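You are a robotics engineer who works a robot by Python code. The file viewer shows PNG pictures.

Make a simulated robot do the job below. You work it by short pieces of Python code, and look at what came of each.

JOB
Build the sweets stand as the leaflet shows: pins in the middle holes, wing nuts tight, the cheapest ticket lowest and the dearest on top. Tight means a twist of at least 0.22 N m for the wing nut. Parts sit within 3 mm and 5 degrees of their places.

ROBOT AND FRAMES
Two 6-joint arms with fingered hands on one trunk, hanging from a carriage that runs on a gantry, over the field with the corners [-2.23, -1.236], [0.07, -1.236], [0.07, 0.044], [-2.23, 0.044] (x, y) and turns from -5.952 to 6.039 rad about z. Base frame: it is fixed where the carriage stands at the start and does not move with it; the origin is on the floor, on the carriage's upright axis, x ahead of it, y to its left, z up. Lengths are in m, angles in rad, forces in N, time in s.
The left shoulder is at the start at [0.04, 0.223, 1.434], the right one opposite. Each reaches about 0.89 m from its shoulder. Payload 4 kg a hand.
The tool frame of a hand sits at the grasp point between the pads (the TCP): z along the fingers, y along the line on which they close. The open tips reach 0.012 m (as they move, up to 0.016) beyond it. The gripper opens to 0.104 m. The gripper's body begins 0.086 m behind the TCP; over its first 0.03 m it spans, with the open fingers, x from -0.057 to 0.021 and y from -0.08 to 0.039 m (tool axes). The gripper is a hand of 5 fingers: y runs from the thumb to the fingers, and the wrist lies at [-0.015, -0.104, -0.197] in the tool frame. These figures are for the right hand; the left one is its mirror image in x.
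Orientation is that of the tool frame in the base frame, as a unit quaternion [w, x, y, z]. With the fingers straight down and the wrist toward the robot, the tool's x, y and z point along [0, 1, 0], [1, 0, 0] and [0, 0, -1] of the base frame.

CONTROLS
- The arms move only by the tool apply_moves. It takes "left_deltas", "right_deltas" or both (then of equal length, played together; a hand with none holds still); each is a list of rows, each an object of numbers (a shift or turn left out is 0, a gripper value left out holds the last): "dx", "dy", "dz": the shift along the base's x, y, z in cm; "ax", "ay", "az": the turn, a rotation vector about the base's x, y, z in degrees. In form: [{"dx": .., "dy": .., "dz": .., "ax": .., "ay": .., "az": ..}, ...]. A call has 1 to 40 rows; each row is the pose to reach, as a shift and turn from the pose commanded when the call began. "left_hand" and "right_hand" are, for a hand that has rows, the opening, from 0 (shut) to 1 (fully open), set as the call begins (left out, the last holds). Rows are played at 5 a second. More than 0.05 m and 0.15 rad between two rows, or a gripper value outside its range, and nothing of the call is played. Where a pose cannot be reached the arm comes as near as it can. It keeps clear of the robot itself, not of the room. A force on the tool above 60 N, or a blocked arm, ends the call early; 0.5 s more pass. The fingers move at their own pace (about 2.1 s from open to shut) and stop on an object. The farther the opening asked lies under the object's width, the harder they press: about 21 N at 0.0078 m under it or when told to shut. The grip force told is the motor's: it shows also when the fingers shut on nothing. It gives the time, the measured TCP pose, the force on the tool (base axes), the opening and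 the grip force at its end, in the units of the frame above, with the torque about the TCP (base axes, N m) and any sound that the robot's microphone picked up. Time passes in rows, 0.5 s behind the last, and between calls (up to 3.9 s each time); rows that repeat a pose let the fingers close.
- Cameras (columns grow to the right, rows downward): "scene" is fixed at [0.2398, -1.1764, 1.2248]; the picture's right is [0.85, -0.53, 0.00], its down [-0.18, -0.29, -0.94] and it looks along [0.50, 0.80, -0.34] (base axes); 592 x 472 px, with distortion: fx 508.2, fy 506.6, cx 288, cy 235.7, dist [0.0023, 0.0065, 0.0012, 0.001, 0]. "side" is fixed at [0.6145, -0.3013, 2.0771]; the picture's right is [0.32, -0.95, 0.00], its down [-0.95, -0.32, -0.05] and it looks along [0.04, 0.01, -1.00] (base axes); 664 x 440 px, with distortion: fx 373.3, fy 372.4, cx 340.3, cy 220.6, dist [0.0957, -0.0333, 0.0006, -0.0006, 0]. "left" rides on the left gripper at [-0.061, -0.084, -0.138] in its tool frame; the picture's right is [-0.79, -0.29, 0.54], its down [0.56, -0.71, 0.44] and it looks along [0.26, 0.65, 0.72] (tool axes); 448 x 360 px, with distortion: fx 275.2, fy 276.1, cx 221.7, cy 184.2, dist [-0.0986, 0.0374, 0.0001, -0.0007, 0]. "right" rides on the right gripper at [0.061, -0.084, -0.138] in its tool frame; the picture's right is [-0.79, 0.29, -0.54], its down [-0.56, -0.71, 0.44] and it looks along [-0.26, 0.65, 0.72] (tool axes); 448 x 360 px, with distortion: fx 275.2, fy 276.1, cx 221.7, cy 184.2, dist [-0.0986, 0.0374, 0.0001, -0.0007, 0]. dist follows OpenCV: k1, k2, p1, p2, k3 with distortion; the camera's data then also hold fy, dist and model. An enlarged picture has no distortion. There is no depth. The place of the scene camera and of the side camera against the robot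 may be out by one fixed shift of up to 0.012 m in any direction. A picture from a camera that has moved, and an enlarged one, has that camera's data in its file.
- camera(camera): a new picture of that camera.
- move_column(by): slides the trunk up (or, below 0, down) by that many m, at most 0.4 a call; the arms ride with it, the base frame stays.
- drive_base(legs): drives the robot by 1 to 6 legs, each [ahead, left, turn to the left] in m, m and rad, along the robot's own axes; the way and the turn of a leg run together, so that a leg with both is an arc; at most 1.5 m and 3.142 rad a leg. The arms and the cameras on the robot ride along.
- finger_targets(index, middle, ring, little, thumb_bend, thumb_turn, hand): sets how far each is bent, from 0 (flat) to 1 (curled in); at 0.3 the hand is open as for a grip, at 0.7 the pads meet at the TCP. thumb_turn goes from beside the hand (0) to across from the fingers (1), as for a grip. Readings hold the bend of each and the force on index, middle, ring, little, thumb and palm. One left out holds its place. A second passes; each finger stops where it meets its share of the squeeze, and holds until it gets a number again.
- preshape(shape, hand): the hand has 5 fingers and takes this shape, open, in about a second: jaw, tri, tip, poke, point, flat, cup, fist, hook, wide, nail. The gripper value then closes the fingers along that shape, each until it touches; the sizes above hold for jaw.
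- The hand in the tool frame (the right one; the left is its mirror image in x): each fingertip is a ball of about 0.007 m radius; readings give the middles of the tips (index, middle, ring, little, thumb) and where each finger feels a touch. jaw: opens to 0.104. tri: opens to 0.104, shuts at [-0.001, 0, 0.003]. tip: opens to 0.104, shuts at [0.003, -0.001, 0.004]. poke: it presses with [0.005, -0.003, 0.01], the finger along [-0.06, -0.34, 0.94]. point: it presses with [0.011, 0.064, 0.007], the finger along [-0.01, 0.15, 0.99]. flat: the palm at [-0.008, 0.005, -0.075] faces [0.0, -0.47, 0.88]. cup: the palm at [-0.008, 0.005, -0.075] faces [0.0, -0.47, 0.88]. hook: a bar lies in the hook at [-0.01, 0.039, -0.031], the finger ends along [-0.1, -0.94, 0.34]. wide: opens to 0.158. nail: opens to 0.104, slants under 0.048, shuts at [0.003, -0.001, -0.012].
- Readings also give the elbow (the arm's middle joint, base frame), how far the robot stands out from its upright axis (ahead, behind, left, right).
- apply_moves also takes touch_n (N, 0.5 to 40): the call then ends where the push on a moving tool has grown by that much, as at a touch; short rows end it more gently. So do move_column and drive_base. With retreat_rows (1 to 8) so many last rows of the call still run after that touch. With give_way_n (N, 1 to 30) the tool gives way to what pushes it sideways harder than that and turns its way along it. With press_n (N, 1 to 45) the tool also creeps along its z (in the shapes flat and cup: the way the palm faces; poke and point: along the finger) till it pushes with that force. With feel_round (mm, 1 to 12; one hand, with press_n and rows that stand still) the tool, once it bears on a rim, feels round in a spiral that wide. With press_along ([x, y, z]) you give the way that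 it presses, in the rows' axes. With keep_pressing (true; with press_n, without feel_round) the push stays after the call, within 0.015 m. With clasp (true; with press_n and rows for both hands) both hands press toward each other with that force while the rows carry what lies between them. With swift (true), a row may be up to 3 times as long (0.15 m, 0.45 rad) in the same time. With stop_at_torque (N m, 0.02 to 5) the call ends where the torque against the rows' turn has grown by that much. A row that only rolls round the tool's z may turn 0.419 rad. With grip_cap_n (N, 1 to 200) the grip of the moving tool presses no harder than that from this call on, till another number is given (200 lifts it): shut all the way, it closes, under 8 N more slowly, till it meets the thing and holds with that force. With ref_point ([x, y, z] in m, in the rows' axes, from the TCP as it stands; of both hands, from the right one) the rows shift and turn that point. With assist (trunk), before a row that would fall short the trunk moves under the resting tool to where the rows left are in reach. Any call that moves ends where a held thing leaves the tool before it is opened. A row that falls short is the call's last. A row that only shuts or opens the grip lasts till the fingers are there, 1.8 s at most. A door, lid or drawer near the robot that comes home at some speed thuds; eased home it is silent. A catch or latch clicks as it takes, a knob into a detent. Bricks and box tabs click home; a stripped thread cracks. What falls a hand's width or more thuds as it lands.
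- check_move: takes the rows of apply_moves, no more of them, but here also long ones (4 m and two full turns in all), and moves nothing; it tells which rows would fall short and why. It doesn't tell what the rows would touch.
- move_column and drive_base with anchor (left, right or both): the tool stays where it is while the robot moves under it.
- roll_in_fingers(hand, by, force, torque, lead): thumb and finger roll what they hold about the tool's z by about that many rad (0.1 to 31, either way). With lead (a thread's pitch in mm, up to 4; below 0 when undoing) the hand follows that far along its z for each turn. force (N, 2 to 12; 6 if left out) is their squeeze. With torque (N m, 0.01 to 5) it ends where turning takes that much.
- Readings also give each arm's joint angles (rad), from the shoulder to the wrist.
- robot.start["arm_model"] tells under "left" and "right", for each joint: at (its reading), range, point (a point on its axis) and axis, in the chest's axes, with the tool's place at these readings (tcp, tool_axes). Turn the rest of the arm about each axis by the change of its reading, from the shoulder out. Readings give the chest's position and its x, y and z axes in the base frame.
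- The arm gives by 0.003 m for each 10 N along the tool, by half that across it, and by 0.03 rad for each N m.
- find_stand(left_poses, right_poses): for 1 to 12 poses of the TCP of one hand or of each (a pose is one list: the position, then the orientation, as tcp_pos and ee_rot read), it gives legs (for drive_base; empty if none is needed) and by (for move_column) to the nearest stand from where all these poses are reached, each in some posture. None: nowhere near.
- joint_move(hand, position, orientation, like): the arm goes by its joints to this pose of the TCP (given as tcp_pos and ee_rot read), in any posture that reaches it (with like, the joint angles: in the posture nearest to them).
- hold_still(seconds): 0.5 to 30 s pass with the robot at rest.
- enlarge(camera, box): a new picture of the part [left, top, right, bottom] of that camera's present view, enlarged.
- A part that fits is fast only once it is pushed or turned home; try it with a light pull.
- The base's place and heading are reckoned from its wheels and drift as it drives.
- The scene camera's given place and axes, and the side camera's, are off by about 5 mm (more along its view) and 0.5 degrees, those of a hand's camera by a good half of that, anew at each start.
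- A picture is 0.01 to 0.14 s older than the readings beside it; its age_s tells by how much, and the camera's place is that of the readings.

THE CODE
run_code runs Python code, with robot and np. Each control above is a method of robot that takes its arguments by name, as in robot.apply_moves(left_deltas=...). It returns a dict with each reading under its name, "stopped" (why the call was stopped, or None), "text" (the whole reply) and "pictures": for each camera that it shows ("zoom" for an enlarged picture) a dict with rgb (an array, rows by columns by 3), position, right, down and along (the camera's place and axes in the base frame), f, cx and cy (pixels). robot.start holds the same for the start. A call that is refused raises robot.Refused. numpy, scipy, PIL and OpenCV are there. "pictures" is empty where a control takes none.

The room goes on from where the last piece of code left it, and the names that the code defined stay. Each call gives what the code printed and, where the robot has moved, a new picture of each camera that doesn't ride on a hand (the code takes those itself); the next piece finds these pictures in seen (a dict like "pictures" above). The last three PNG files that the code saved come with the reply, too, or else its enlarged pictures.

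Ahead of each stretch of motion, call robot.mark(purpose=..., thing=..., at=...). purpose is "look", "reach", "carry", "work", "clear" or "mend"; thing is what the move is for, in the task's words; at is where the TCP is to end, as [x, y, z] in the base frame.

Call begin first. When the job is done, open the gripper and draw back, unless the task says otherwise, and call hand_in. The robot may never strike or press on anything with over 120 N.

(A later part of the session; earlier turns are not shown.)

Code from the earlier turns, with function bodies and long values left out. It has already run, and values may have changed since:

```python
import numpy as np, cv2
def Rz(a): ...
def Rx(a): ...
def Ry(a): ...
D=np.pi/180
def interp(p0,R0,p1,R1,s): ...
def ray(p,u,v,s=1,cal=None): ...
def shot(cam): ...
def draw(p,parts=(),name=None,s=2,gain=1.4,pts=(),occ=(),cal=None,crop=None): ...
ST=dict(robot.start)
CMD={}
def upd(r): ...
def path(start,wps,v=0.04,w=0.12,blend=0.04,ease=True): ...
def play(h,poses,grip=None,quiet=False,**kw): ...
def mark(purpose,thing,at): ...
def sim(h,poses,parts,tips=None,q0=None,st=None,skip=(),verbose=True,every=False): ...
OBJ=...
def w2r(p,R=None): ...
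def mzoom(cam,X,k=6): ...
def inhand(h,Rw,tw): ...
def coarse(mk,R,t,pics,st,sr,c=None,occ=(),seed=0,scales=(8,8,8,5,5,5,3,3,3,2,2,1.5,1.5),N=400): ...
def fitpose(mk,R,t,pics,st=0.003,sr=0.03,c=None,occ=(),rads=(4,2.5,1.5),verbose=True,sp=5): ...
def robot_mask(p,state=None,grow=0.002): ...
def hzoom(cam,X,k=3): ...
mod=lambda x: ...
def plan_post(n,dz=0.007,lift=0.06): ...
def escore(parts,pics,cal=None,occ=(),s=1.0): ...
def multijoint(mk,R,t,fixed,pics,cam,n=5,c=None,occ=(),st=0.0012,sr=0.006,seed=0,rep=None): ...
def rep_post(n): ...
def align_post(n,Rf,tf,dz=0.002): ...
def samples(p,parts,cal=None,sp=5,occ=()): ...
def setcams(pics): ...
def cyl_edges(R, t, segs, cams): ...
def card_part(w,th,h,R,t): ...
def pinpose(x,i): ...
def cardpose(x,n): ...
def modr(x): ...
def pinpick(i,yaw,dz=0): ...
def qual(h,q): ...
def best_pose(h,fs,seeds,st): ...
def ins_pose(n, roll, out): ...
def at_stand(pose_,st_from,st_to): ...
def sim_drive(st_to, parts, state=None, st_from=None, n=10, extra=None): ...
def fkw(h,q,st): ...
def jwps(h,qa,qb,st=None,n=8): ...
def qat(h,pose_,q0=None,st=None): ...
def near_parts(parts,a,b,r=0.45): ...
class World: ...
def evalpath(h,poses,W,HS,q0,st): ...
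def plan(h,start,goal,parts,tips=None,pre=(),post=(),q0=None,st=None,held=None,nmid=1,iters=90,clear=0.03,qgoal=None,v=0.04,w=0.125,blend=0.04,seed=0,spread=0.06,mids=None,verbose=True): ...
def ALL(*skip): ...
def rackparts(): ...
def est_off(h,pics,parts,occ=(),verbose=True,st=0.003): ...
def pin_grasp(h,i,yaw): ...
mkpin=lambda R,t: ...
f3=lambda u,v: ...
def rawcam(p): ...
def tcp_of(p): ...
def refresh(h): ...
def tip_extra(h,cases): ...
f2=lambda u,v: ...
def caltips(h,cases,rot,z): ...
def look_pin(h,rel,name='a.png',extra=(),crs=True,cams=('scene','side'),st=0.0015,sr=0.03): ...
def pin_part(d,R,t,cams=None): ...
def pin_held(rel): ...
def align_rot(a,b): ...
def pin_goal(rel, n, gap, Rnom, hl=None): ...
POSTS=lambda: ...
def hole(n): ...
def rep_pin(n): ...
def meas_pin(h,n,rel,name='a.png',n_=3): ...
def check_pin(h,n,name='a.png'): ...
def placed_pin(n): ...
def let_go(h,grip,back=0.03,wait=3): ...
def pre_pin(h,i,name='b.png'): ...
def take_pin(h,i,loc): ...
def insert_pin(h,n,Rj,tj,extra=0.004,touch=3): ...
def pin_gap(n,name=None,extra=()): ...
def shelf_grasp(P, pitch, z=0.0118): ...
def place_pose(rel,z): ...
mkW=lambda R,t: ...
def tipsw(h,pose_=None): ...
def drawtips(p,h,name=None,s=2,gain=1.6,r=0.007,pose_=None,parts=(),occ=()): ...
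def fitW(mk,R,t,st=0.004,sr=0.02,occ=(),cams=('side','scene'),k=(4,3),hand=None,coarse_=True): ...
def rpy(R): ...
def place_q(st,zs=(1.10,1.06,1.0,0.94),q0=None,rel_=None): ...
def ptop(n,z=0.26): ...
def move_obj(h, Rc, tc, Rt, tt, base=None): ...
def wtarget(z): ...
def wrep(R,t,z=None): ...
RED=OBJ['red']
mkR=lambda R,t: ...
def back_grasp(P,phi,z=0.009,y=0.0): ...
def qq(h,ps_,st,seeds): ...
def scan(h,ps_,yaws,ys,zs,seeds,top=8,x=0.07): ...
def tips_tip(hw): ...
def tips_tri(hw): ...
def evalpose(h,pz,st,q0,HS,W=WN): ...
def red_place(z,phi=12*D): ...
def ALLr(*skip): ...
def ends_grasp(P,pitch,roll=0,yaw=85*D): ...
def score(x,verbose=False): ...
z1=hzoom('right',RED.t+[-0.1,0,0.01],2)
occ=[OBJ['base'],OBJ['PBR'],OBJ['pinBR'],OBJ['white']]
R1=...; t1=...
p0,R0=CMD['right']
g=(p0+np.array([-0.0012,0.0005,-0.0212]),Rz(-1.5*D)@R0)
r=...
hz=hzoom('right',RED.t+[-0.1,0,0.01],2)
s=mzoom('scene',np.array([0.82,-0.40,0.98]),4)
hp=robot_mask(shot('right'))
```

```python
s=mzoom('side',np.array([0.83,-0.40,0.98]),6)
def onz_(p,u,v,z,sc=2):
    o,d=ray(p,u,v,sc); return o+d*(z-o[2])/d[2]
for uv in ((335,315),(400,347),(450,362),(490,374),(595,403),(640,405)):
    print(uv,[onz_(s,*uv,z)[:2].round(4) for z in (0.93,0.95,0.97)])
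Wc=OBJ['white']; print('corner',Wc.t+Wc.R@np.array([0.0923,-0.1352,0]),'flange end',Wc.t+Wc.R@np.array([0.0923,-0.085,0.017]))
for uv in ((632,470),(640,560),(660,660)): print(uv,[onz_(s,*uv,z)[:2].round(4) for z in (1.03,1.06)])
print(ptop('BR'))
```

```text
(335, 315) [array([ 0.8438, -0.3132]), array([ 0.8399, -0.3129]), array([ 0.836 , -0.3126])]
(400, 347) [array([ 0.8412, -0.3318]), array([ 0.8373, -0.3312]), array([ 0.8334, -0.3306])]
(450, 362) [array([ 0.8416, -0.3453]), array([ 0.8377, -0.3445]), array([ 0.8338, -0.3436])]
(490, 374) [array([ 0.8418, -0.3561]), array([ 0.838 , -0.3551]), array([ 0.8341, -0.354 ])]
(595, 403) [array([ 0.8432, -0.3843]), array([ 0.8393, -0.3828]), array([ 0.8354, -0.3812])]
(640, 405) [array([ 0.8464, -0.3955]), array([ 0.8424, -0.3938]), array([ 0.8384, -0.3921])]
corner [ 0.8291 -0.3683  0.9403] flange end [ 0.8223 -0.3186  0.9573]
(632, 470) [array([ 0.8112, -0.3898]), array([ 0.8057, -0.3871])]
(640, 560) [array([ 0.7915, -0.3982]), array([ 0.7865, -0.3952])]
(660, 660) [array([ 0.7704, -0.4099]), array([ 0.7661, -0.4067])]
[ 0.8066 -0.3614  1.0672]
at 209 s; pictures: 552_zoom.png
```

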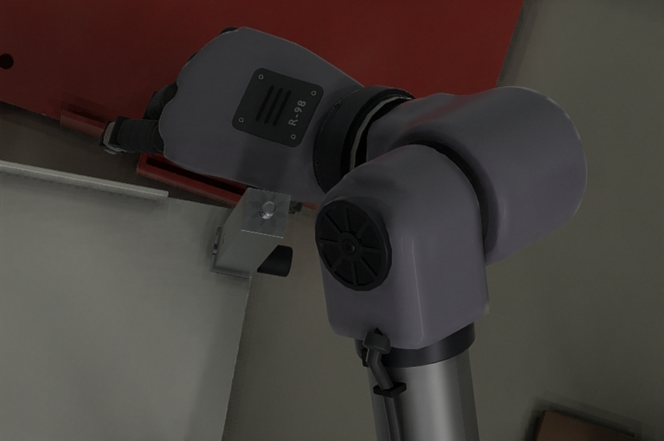

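```python
p0,R0=CMD['right']
g=(p0+np.array([0,0,-0.0198]),Ry(1.2*D)@R0)
r=play('right',[interp(p0,R0,*g,s) for s in (0.12,0.35,0.6,0.85,1)],touch_n=5)
if not r['stopped']:
    r=play('right',[g]*4,grip=0.0,grip_cap_n=13)
print(ST['right_fingertips']); print(tipsw('right')-RED.t)
s=mzoom('scene',RED.t+[-0.1,-0.03,0.02],6); drawtips(s,'right','s2.png',parts=[RED],occ=occ)
hz=hzoom('right',RED.t+[-0.1,0,0.01],2); drawtips(hz,'right','h.png',pose_=tcp_of(hz))
```

```text
t=210.4 right p [ 0.8594 -0.3265  0.8268] err mm [-2.5 -0.1  0.1] deg [ 0.18  0.06 -0.04] F [0.3, 0.1, -1.3] T [-0.02, 0.0, -0.02] w 0.0832 g 0.1 ff [0.1, 0.0, 0.0, 0.0, 0.1, 0.0] q [ 1.15  0.42  0.79  0.78 -1.47 -0.85] chest z 1.0503 stopped None
    {"right joints allow a turn about the tool's z of": [2.269, 0.0]}
t=213.1 right p [ 0.8617 -0.3281  0.8291] err mm [-0.2 -1.7  2.4] deg [ 0.66  0.28 -0.26] F [-0.8, -2.6, 5.1] T [0.43, 0.02, -0.07] w 0.0584 g 12.9 ff [19.0, 0.1, 0.1, 0.0, 12.6, 0.1] q [ 1.15  0.43  0.79  0.8  -1.47 -0.84] chest z 1.0503 stopped None
    {'left_mean force': [-0.06, 0.15, 0.0], 'right_mean force': [-0.41, -0.47, 1.48], 'right_touch': [[0.0084, 0.0309, 0.0105], None, None, None, [0.0, -0.0372, 0.003]], "right joints allow a turn about the tool's z of": [2.269, 0.0]}
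[[0.0081, 0.03, 0.0036], [-0.0096, -0.0026, -0.0577], [-0.0267, -0.0064, -0.0644], [-0.043, -0.008, -0.0701], [-0.0005, -0.0422, 0.0036]]
[[-0.0998  0.0315  0.0175]
 [-0.0862 -0.0106  0.0739]
 [-0.0696 -0.017   0.08  ]
 [-0.0536 -0.021   0.0853]
 [-0.0988 -0.0406  0.008 ]]
at 213 s; pictures: scene, side, s2.png, h.png
```

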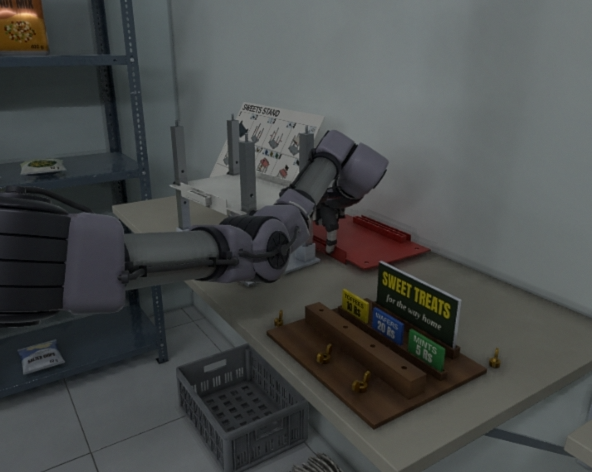

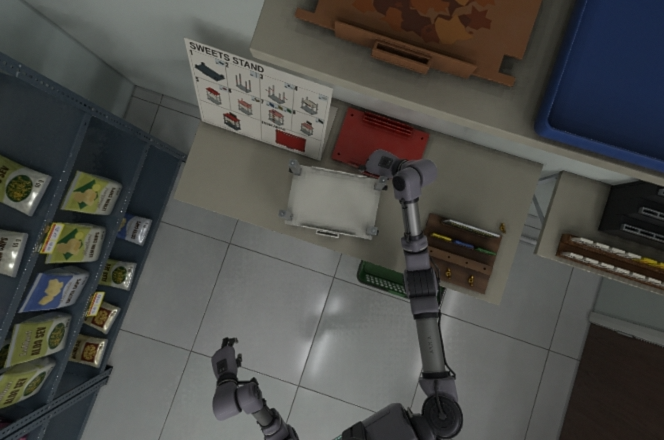

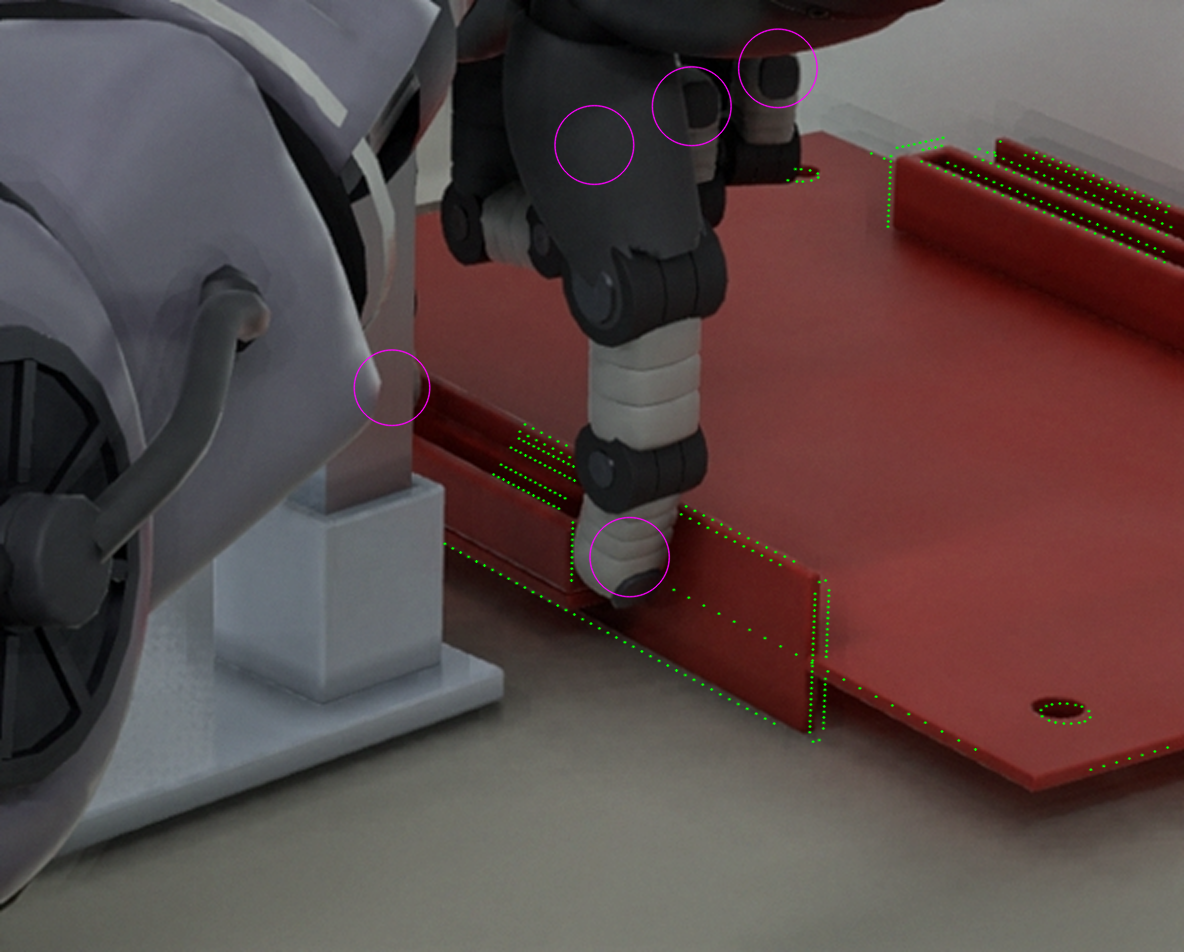

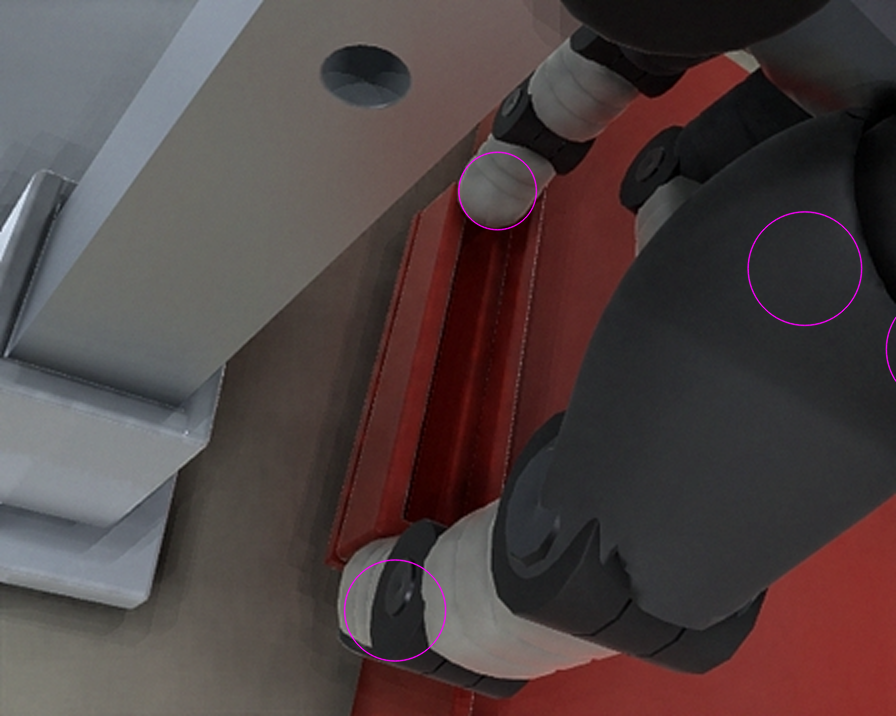

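```python
p0,R0=CMD['right']
g=(p0+np.array([-0.0003,0.0005,-0.0043]),Rx(-1.0*D)@R0)
mark('mend','red top',g[0])
r=play('right',[(p0+[0,0,0.001],R0)]*2+[(p0+[0,0,0.0005],R0),interp(p0,R0,*g,0.5),g],grip=0.78)
print(ST['right_fingertips']); print(tipsw('right')-RED.t)
s=mzoom('scene',RED.t+[-0.1,-0.03,0.02],6); drawtips(s,'right','s1.png',parts=[RED],occ=occ)
hz=hzoom('right',RED.t+[-0.1,0,0.01],2); drawtips(hz,'right','h.png',pose_=tcp_of(hz))
```

```text
t=214.6 right p [ 0.8597 -0.3275  0.8221] err mm [-1.9 -1.6 -0.3] deg [ 0.16  0.35 -0.26] F [0.0, -0.3, 1.1] T [-0.03, -0.01, -0.02] w 0.0846 g 0.1 ff [0.1, 0.1, 0.0, 0.0, 0.0, 0.0] q [ 1.15  0.42  0.78  0.77 -1.47 -0.85] chest z 1.0503 stopped None
    {"right joints allow a turn about the tool's z of": [2.269, 0.0]}
[[0.0104, 0.0479, 0.0044], [-0.0104, -0.0031, -0.0476], [-0.026, -0.0069, -0.0556], [-0.0422, -0.0096, -0.063], [0.0001, -0.0514, 0.0032]]
[[-0.1022  0.0501  0.0108]
 [-0.0873 -0.008   0.0571]
 [-0.0722 -0.0142  0.0646]
 [-0.0564 -0.0194  0.0716]
 [-0.1024 -0.0493  0.0015]]
at 215 s; pictures: scene, side, s1.png, h.png
```

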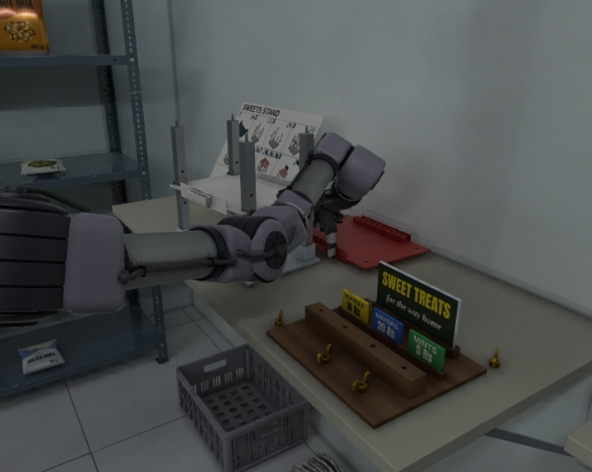

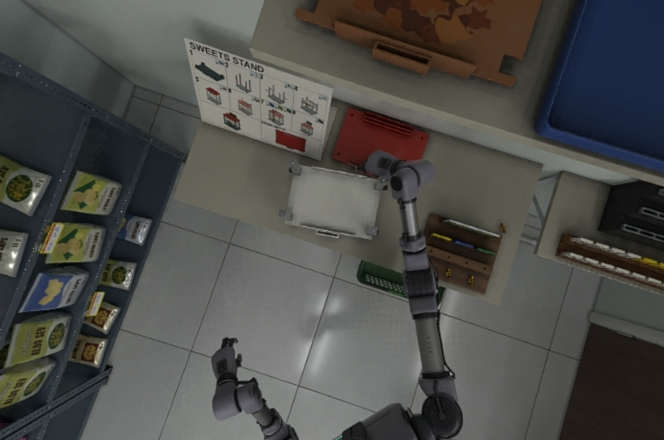

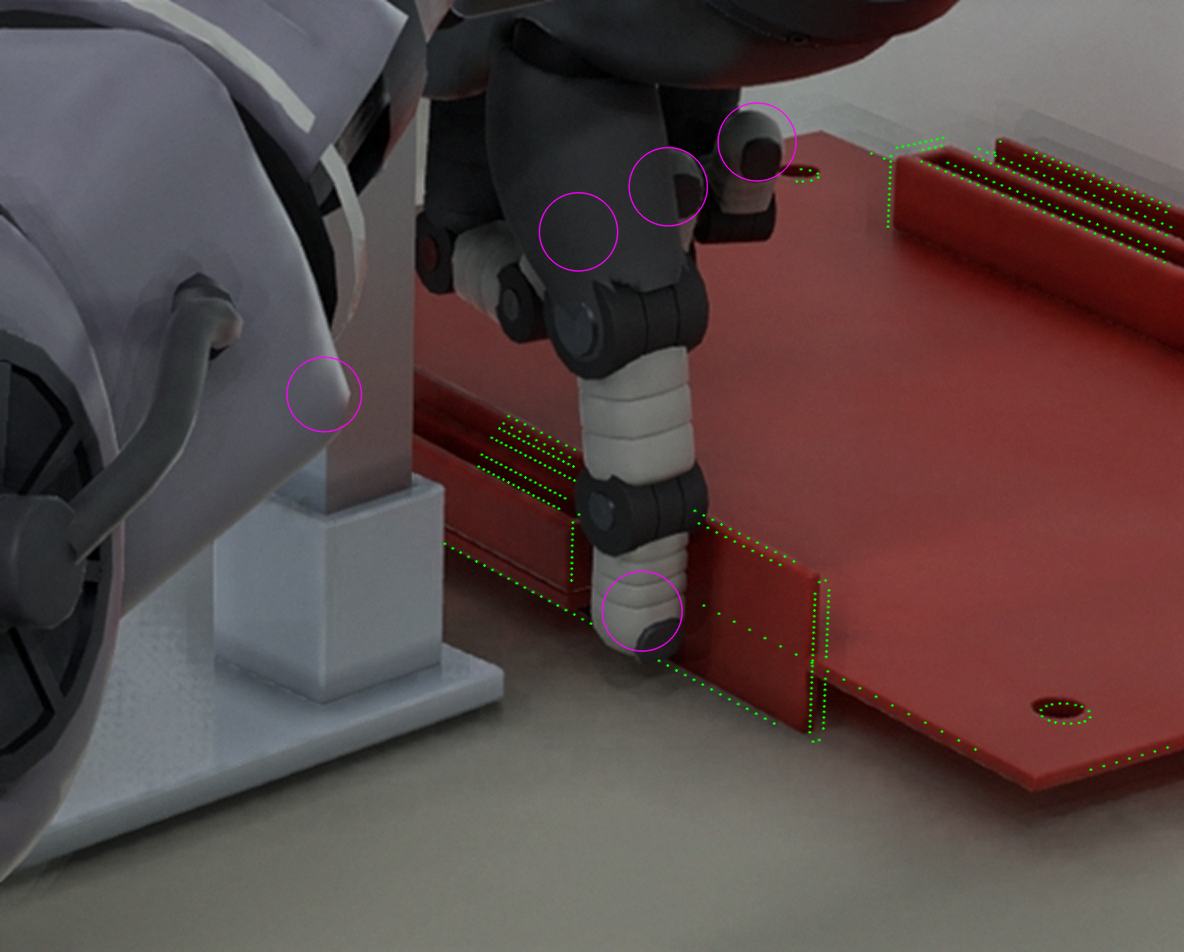

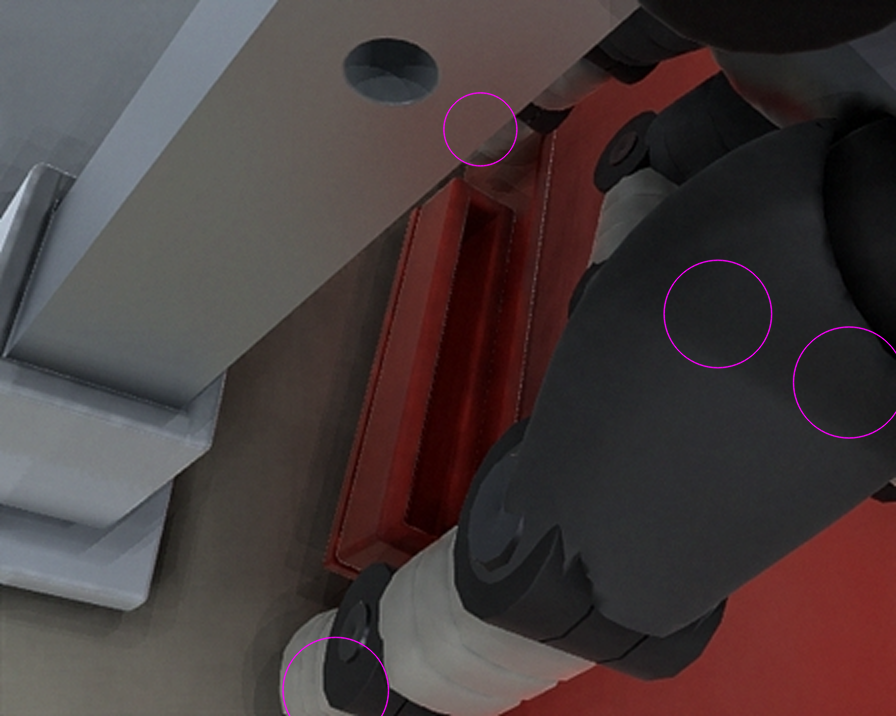

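```python
r=play('right',[g]*3,grip=0.0,grip_cap_n=9)
print(ST['right_fingertips']); print(tipsw('right')-RED.t)
s=mzoom('scene',RED.t+[-0.1,-0.03,0.02],6); drawtips(s,'right','s1.png',parts=[RED],occ=occ)
hz=hzoom('right',RED.t+[-0.1,0,0.01],2); drawtips(hz,'right','h.png',pose_=tcp_of(hz))
Rr,tr,pics=fitW(mkR,RED.R,RED.t+[0,0.002,0],st=0.002,sr=0.01,occ=occ); print(tr,rpy(Rr))
```

```text
t=216.5 right p [ 0.8595 -0.3266  0.822 ] err mm [-2.1 -0.7 -0.4] deg [ 0.05  0.36 -0.26] F [-0.5, -0.8, -0.6] T [-0.06, 0.01, -0.11] w 0.0657 g 8.9 ff [8.5, 0.0, 0.0, 0.1, 8.7, 0.1] q [ 1.16  0.41  0.77  0.76 -1.47 -0.85] chest z 1.0503 stopped None
    {'left_mean force': [0.05, 0.22, -0.15], 'right_mean force': [-0.32, -0.03, -0.11], 'right_touch': [[0.0089, 0.031, 0.0038], None, None, None, [-0.0004, -0.0373, 0.004]], "right joints allow a turn about the tool's z of": [2.269, 0.0]}
[[0.0084, 0.037, 0.0042], [-0.0103, -0.0029, -0.0551], [-0.027, -0.0066, -0.0647], [-0.0426, -0.0088, -0.0676], [-0.0008, -0.0422, 0.0024]]
[[-0.1016  0.04    0.0097]
 [-0.0876 -0.0076  0.0645]
 [-0.0714 -0.014   0.0736]
 [-0.0562 -0.0181  0.0762]
 [-0.1007 -0.0395  0.0032]]
side n=414 med=0.14  scene n=284 med=0.23
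tx=-0.0008(0.0001)  ty=-0.0004(0.0001)  tz=0.0017(0.0002)  rx=0.0017(0.0015)  ry=0.0022(0.0016)  rz=0.0006(0.0011)
[ 0.9604 -0.333   0.8124] [ 0.08  0.08 -0.41]
at 216 s; pictures: scene, side, s1.png, h.png
```

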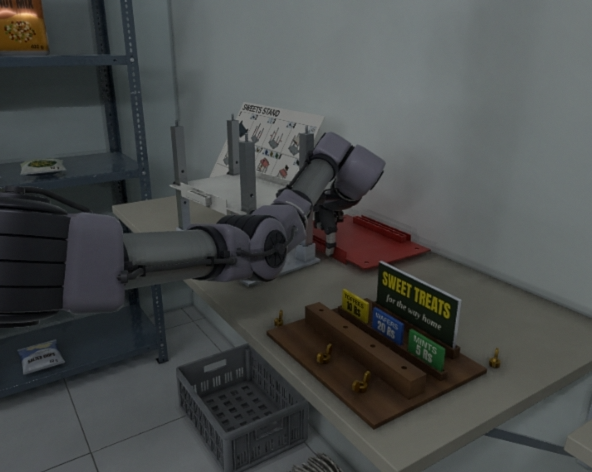

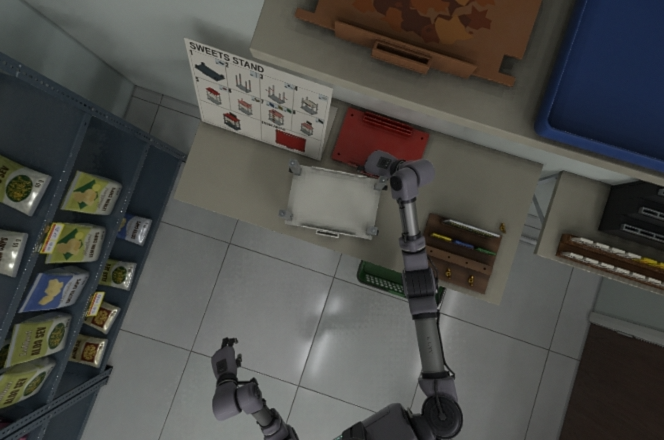

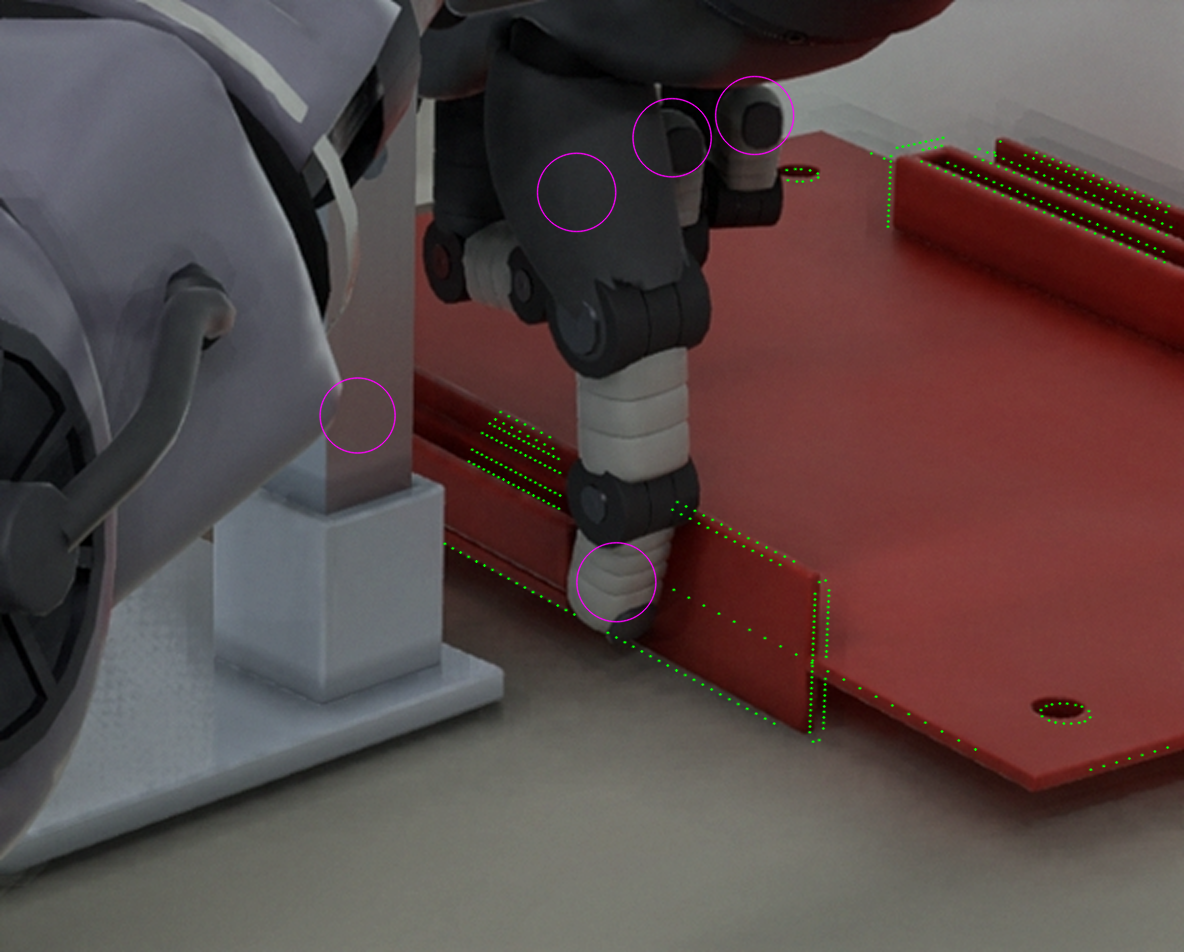

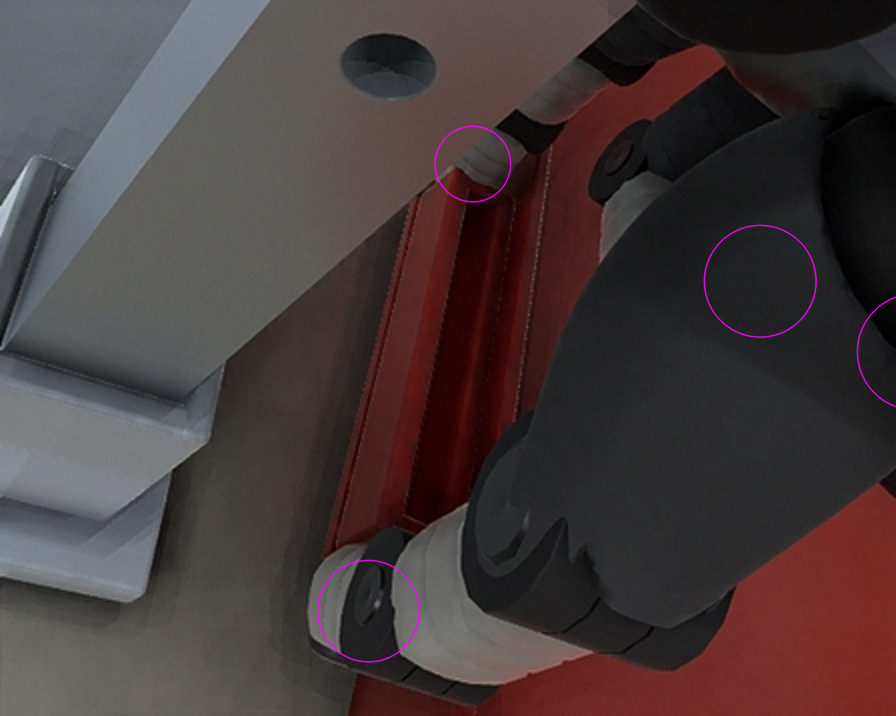

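```python
p0,R0=CMD['right']; RED=mkR(Rr,tr)
mark('carry','red top',p0+[-0.05,-0.24,0])
g=(p0+np.array([0.0005,-0.10,0]),Ry(1*D)@R0)
ps=path(CMD['right'],[g],v=0.018); sim('right',ps,ALLr('red'))
r=play('right',ps,grip_cap_n=12)
print(ST['right_fingertips'],ST['right_touch'])
Rr,tr,pics=fitW(mkR,RED.R,RED.t+[0,-0.098,0],st=0.003,sr=0.03,occ=occ); print(tr,rpy(Rr))
for i,p in enumerate(pics): draw(p,[mkR(Rr,tr)],'t%d.png'%i,s=1.5,occ=occ)
```

```text
{'n': 8, 'err': np.float64(0.0001), 'margin': np.float64(0.41), 'sigma': np.float64(0.046), 'dq': np.float64(0.06), 'clear': (0, 0.0086, 'table', 'tip'), 'q': array([ 0.94,  0.63,  1.09,  1.  , -1.59, -0.77])}
t=218.6 right p [ 0.8611 -0.4241  0.8209] err mm [-1.   1.8 -1.5] deg [0.09 0.13 0.24] F [0.5, 1.7, 3.2] T [-0.11, 0.03, 0.06] w 0.0648 g 12.3 ff [13.1, 0.1, 0.0, 0.0, 12.1, 0.1] q [ 0.93  0.63  1.09  1.01 -1.59 -0.78] chest z 1.0525 stopped None
    {'right_touch': [[0.0087, 0.0323, 0.004], None, None, None, [0.0003, -0.0367, 0.0039]], "right joints allow a turn about the tool's z of": [2.618, -0.349]}
[[0.0084, 0.037, 0.0042], [-0.0101, -0.002, -0.0581], [-0.0269, -0.0045, -0.0664], [-0.0432, -0.0069, -0.0699], [-0.0011, -0.0407, 0.0037]] [[0.0087, 0.0323, 0.004], None, None, None, [0.0003, -0.0367, 0.0039]]
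side n=427 med=0.14  scene n=231 med=0.18
tx=-0.0004(0.0001)  ty=0.0001(0.0001)  tz=0.0015(0.0002)  rx=0.0067(0.0017)  ry=0.0052(0.0020)  rz=0.0032(0.0013)
[ 0.961  -0.4264  0.8124] [0.09 0.17 1.72]
at 219 s; pictures: scene, side, t0.png, t1.png
```

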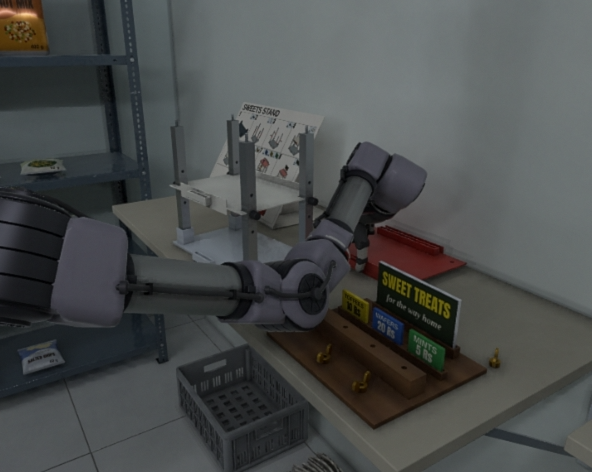

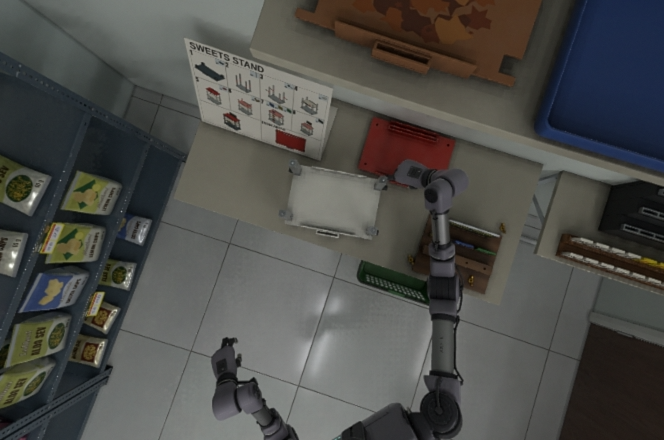

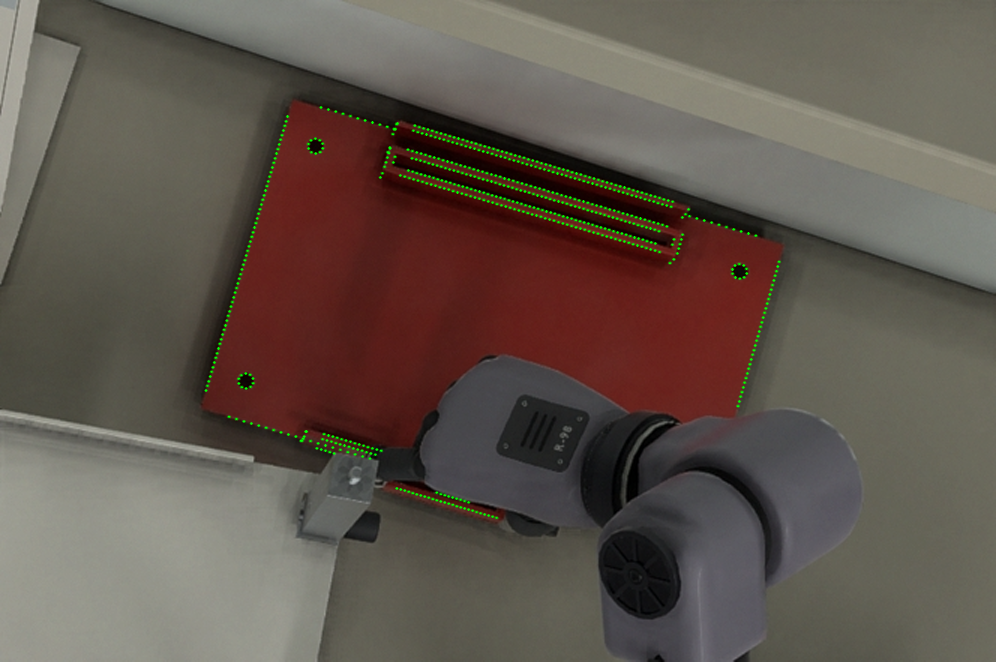

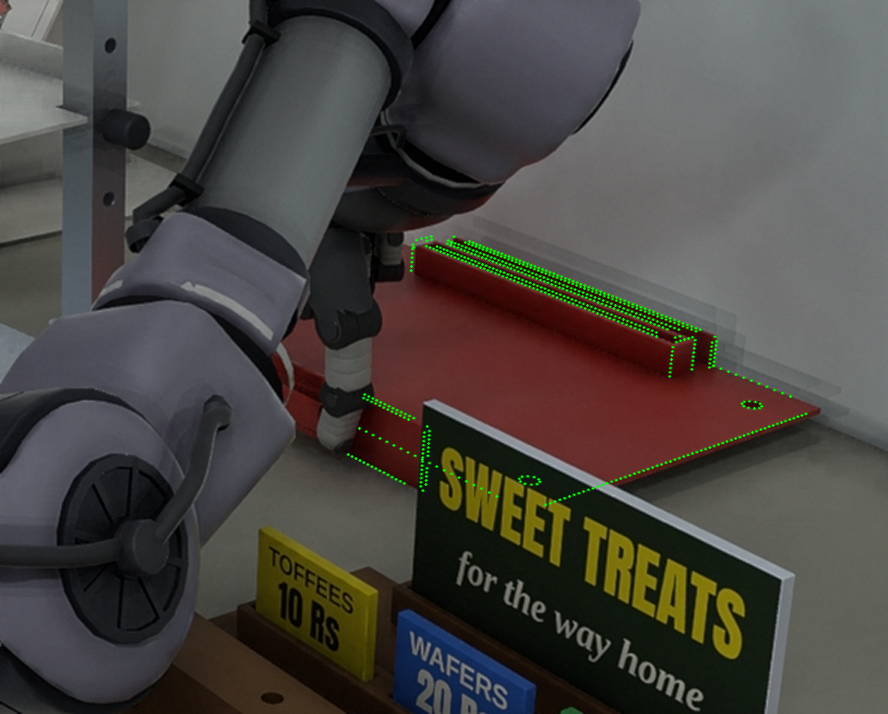

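```python
p0,R0=CMD['right']; RED=mkR(Rr,tr)
def dragto(cx,cy,yaw,roll,dz=0.0012):
    p,R=move_obj('right',Rz(rpy(Rr)[2]*D),tr,Rz(yaw),np.array([cx,cy,tr[2]+dz])); return p,Ry(roll)@R
wps=[dragto(0.948,-0.515,0.7*D,2*D),dragto(0.911,-0.569,0,5*D)]
ps=path(CMD['right'],wps,v=0.02,blend=0.03); o=sim('right',ps,ALLr('red'),skip=(5,),every=True)
relR=inhand('right',Rr,tr)
r=play('right',ps)
Rr,tr,pics=fitW(mkR,np.eye(3),np.array([0.911,-0.569,0.812]),st=0.003,sr=0.03,occ=occ+[OBJ['sign']]); print(tr,rpy(Rr))
for i,p in enumerate(pics): draw(p,[mkR(Rr,tr)],'t%d.png'%i,s=1.5,occ=occ+[OBJ['sign']])
```

```text
[ 0.8611 -0.4328  0.8225] [ 0.92  0.65  1.11  1.03 -1.59 -0.77] 0.0 (0.0202, 'table', 'thumb')
[ 0.859  -0.4467  0.8227] [ 0.88  0.69  1.15  1.07 -1.6  -0.75] 0.0 (0.0204, 'table', 'thumb')
[ 0.8562 -0.4647  0.8229] [ 0.84  0.74  1.19  1.13 -1.6  -0.73] 0.0 (0.0207, 'table', 'thumb')
[ 0.8535 -0.4827  0.8232] [ 0.79  0.79  1.23  1.19 -1.59 -0.71] 0.0 (0.0209, 'table', 'thumb')
[ 0.8496 -0.5005  0.8234] [ 0.74  0.84  1.27  1.26 -1.58 -0.69] 0.0 (0.0212, 'table', 'thumb')
[ 0.8431 -0.5175  0.8235] [ 0.67  0.91  1.32  1.34 -1.56 -0.67] 0.0 (0.0214, 'table', 'thumb')
[ 0.8343 -0.5335  0.8236] [ 0.6   0.98  1.38  1.42 -1.52 -0.64] 0.0 (0.0215, 'table', 'thumb')
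[ 0.8239 -0.5484  0.8236] [ 0.51  1.06  1.43  1.52 -1.47 -0.61] 0.0 (0.0215, 'table', 'thumb')
[ 0.8159 -0.5599  0.8236] [ 0.44  1.13  1.47  1.6  -1.42 -0.6 ] 0.0 (0.0184, 'rack', 'thumb')
[ 0.8118 -0.5656  0.8236] [ 0.4   1.17  1.49  1.65 -1.38 -0.59] 0.0 (0.0144, 'rack', 'thumb')
{'n': 10, 'err': np.float64(0.0), 'margin': np.float64(0.41), 'sigma': np.float64(0.048), 'dq': np.float64(0.1), 'clear': (9, 0.0144, 'rack', 'thumb'), 'q': array([ 0.4 ,  1.17,  1.49,  1.65, -1.38, -0.59])}
t=221.1 right p [ 0.8097 -0.5672  0.8208] err mm [-2.1 -1.6 -2.8] deg [-0.03  0.06  0.25] F [0.1, 0.4, -1.1] T [-0.07, -0.06, 0.13] w 0.0645 g 11.5 ff [11.2, 0.1, 0.1, 0.0, 11.6, 0.0] q [ 0.39  1.17  1.49  1.65 -1.39 -0.6 ] chest z 1.0525 stopped None
    {'right_touch': [[0.0082, 0.0327, 0.0039], None, None, None, [0.0008, -0.0374, 0.004]], "right joints allow a turn about the tool's z of": [0.524, -0.524]}
side n=430 med=0.13  scene n=167 med=0.29
tx=-0.0002(0.0001)  ty=-0.0004(0.0001)  tz=0.0010(0.0002)  rx=-0.0038(0.0025)  ry=0.0072(0.0034)  rz=0.0006(0.0014)
[ 0.9104 -0.5746  0.812 ] [ 0.2  -0.32 -1.37]
at 221 s; pictures: scene, side, t0.png, t1.png
```

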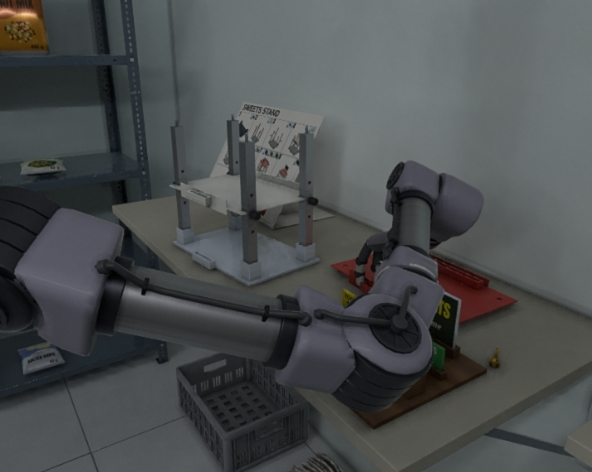

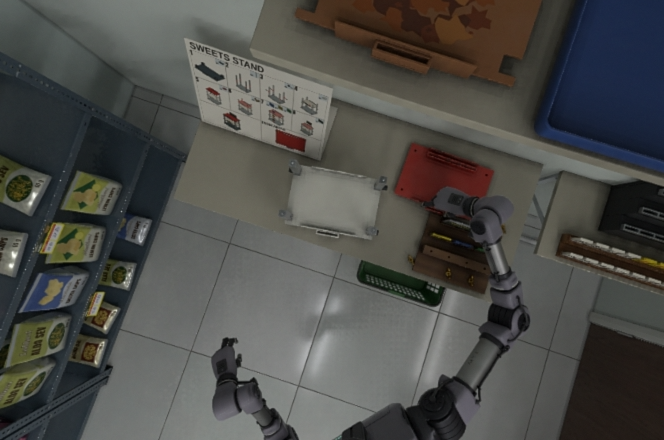

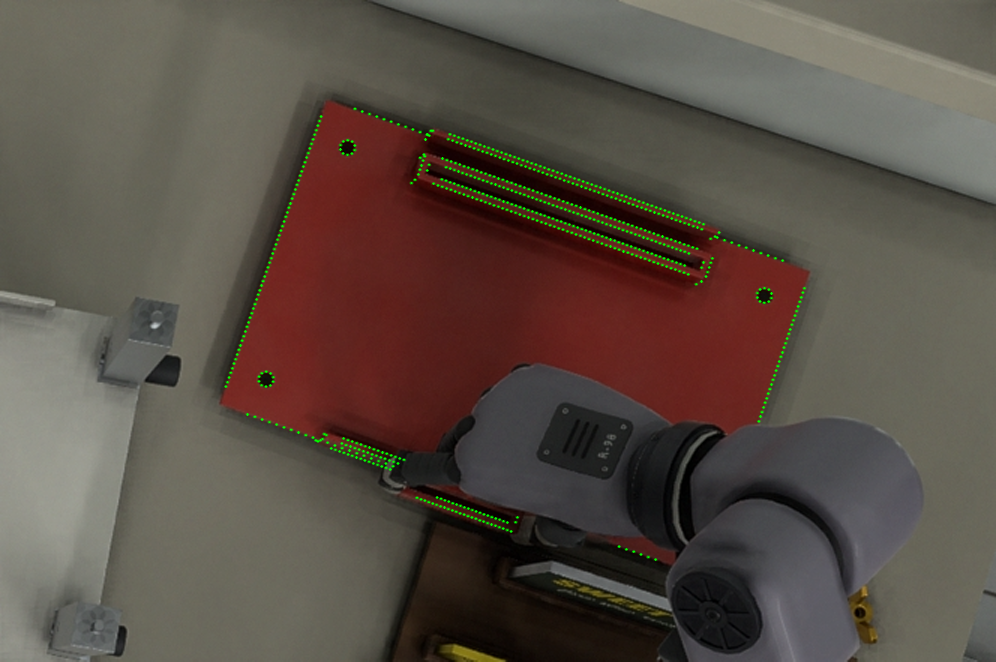

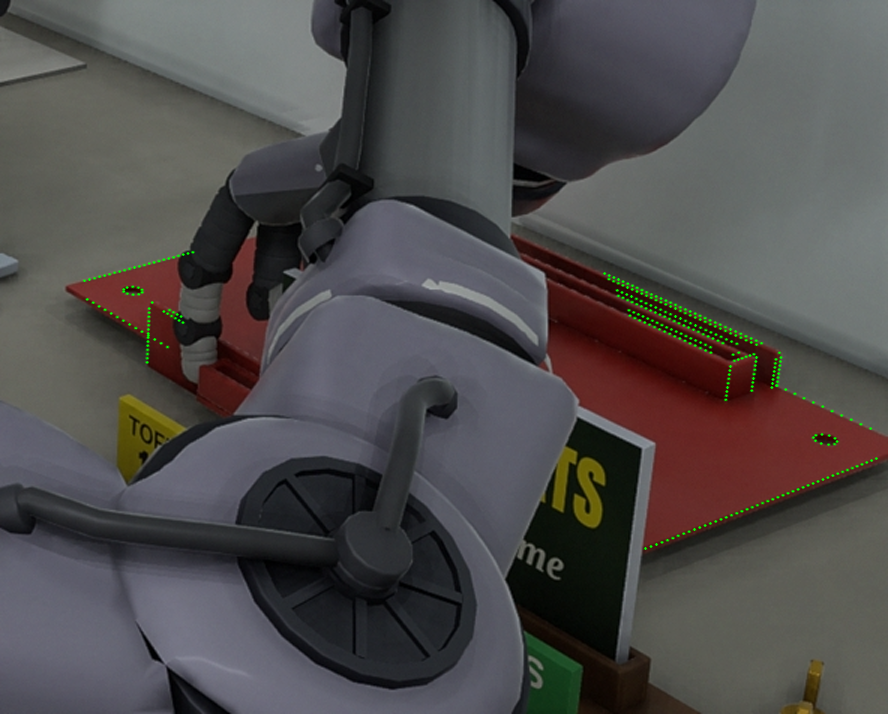

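```python
RED=mkR(Rz(rpy(Rr)[2]*D),np.array([tr[0],tr[1],0.812])); OBJ['red']=RED
p0,R0=CMD['right']
up=(p0+[0.008,0.002,0.045],R0)
rows0=[(p0+[0,0,0.0003],R0)]*2+[(p0+[0.0003,0,0.008],R0),(p0+[0.003,0.001,0.026],R0),up]
BG=w2r(*back_grasp(RED,3*D,z=0.0118,y=0.001)); abv=(BG[0]+[0,0,0.026],BG[1])
o=sim('right',rows0,ALLr(),tips=tips_tip(0.05),skip=(5,)); sim('right',[up],ALLr(),tips=tips_tri(0.059),q0=o['q'])
ps,qe=plan('right',up,abv,ALLr(),tips=tips_tri(0.04),q0=o['q'],nmid=1,iters=50,w=0.14,post=[(abv[0]+[-0.006,0,0.012],abv[1])])
sim('right',[abv,BG],ALLr('red'),tips=tips_tri(0.029),q0=qe,every=True)
```

```text
{'n': 5, 'err': np.float64(0.0001), 'margin': np.float64(0.48), 'sigma': np.float64(0.048), 'dq': np.float64(0.08), 'clear': (0, 0.0001, 'red', 'thumb'), 'q': array([ 0.56,  1.13,  1.45,  1.59, -1.53, -0.56])}
{'n': 1, 'err': np.float64(0.0), 'margin': np.float64(0.48), 'sigma': np.float64(0.05), 'dq': 0, 'clear': (0, 0.0227, 'sign', 'tip'), 'q': array([ 0.56,  1.13,  1.45,  1.59, -1.53, -0.56])}
plan cost 0.55 rows 13 qual 0.047 dq 0.18 tight 6 (0.03353067230008052, 'red', 'tip') min 0.0217 q [ 1.14  0.61  0.72  0.04 -1.36  0.37] mid [array([ 0.982, -0.59 ,  0.878])]
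[ 0.984  -0.5689  0.8498] [ 1.14  0.61  0.72  0.04 -1.36  0.37] 0.0 (0.0307, 'wall', 'finger')
[ 0.984  -0.5689  0.8238] [ 1.09  0.61  0.72  0.06 -1.32  0.39] 0.0 (0.0113, 'table', 'tip')
{'n': 2, 'err': np.float64(0.0), 'margin': np.float64(0.64), 'sigma': np.float64(0.047), 'dq': np.float64(0.05), 'clear': (1, 0.0113, 'table', 'tip'), 'q': array([ 1.09,  0.61,  0.72,  0.06, -1.32,  0.39])}
at 221 s; pictures: none, as the robot has not moved
```

```python
mark('clear','red top',up[0]); r=play('right',rows0,grip=0.8)
mark('reach','red top',BG[0])
r=upd(robot.preshape(shape='tri',hand='right'))
r=play('right',ps+[abv],grip=0.45)
hp=robot_mask(shot('right')); z1=hzoom('right',RED.t+[0.07,0.02,0.01],2)
drawtips(z1,'right','h.png',pose_=tcp_of(z1),parts=[RED])
T=tipsw('right',tcp_of(z1)); print((T-RED.t)@RED.R)
s=mzoom('scene',T[4],6); drawtips(s,'right','s1.png',parts=[RED],occ=[OBJ['sign']],pose_=tcp_of(z1))
s=mzoom('side',T[4],6); drawtips(s,'right','s2.png',parts=[RED],pose_=tcp_of(z1))
```

```text
t=223.3 right p [ 0.8186 -0.5644  0.8662] err mm [-1.2 -0.8 -2.4] deg [0.08 0.06 0.13] F [0.6, 0.3, 0.3] T [0.02, 0.0, -0.03] w 0.0828 g 0.1 ff [0.0, 0.0, 0.1, 0.1, 0.0, 0.0] q [ 0.55  1.14  1.46  1.6  -1.52 -0.55] chest z 1.0525 stopped None
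    {"right joints allow a turn about the tool's z of": [1.571, -0.524]}
t=227.5 right p [ 0.9823 -0.5697  0.8495] err mm [-1.7 -0.8 -0.3] deg [0.29 0.08 0.12] F [-0.6, 0.1, -0.8] T [0.02, 0.0, -0.01] w 0.0477 g 0.2 ff [0.0, 0.0, 0.0, 0.0, 0.0, 0.1] q [ 1.13  0.62  0.74  0.05 -1.38  0.38] chest z 1.0525 stopped None
    {"right joints allow a turn about the tool's z of": [0.524, -0.698]}
[[ 0.1049  0.0079  0.0318]
 [ 0.1038 -0.0101  0.0315]
 [ 0.0707 -0.0264  0.0928]
 [ 0.0675 -0.0418  0.0993]
 [ 0.0428 -0.0007  0.0362]]
at 228 s; pictures: scene, side, h.png, s1.png, s2.png
```

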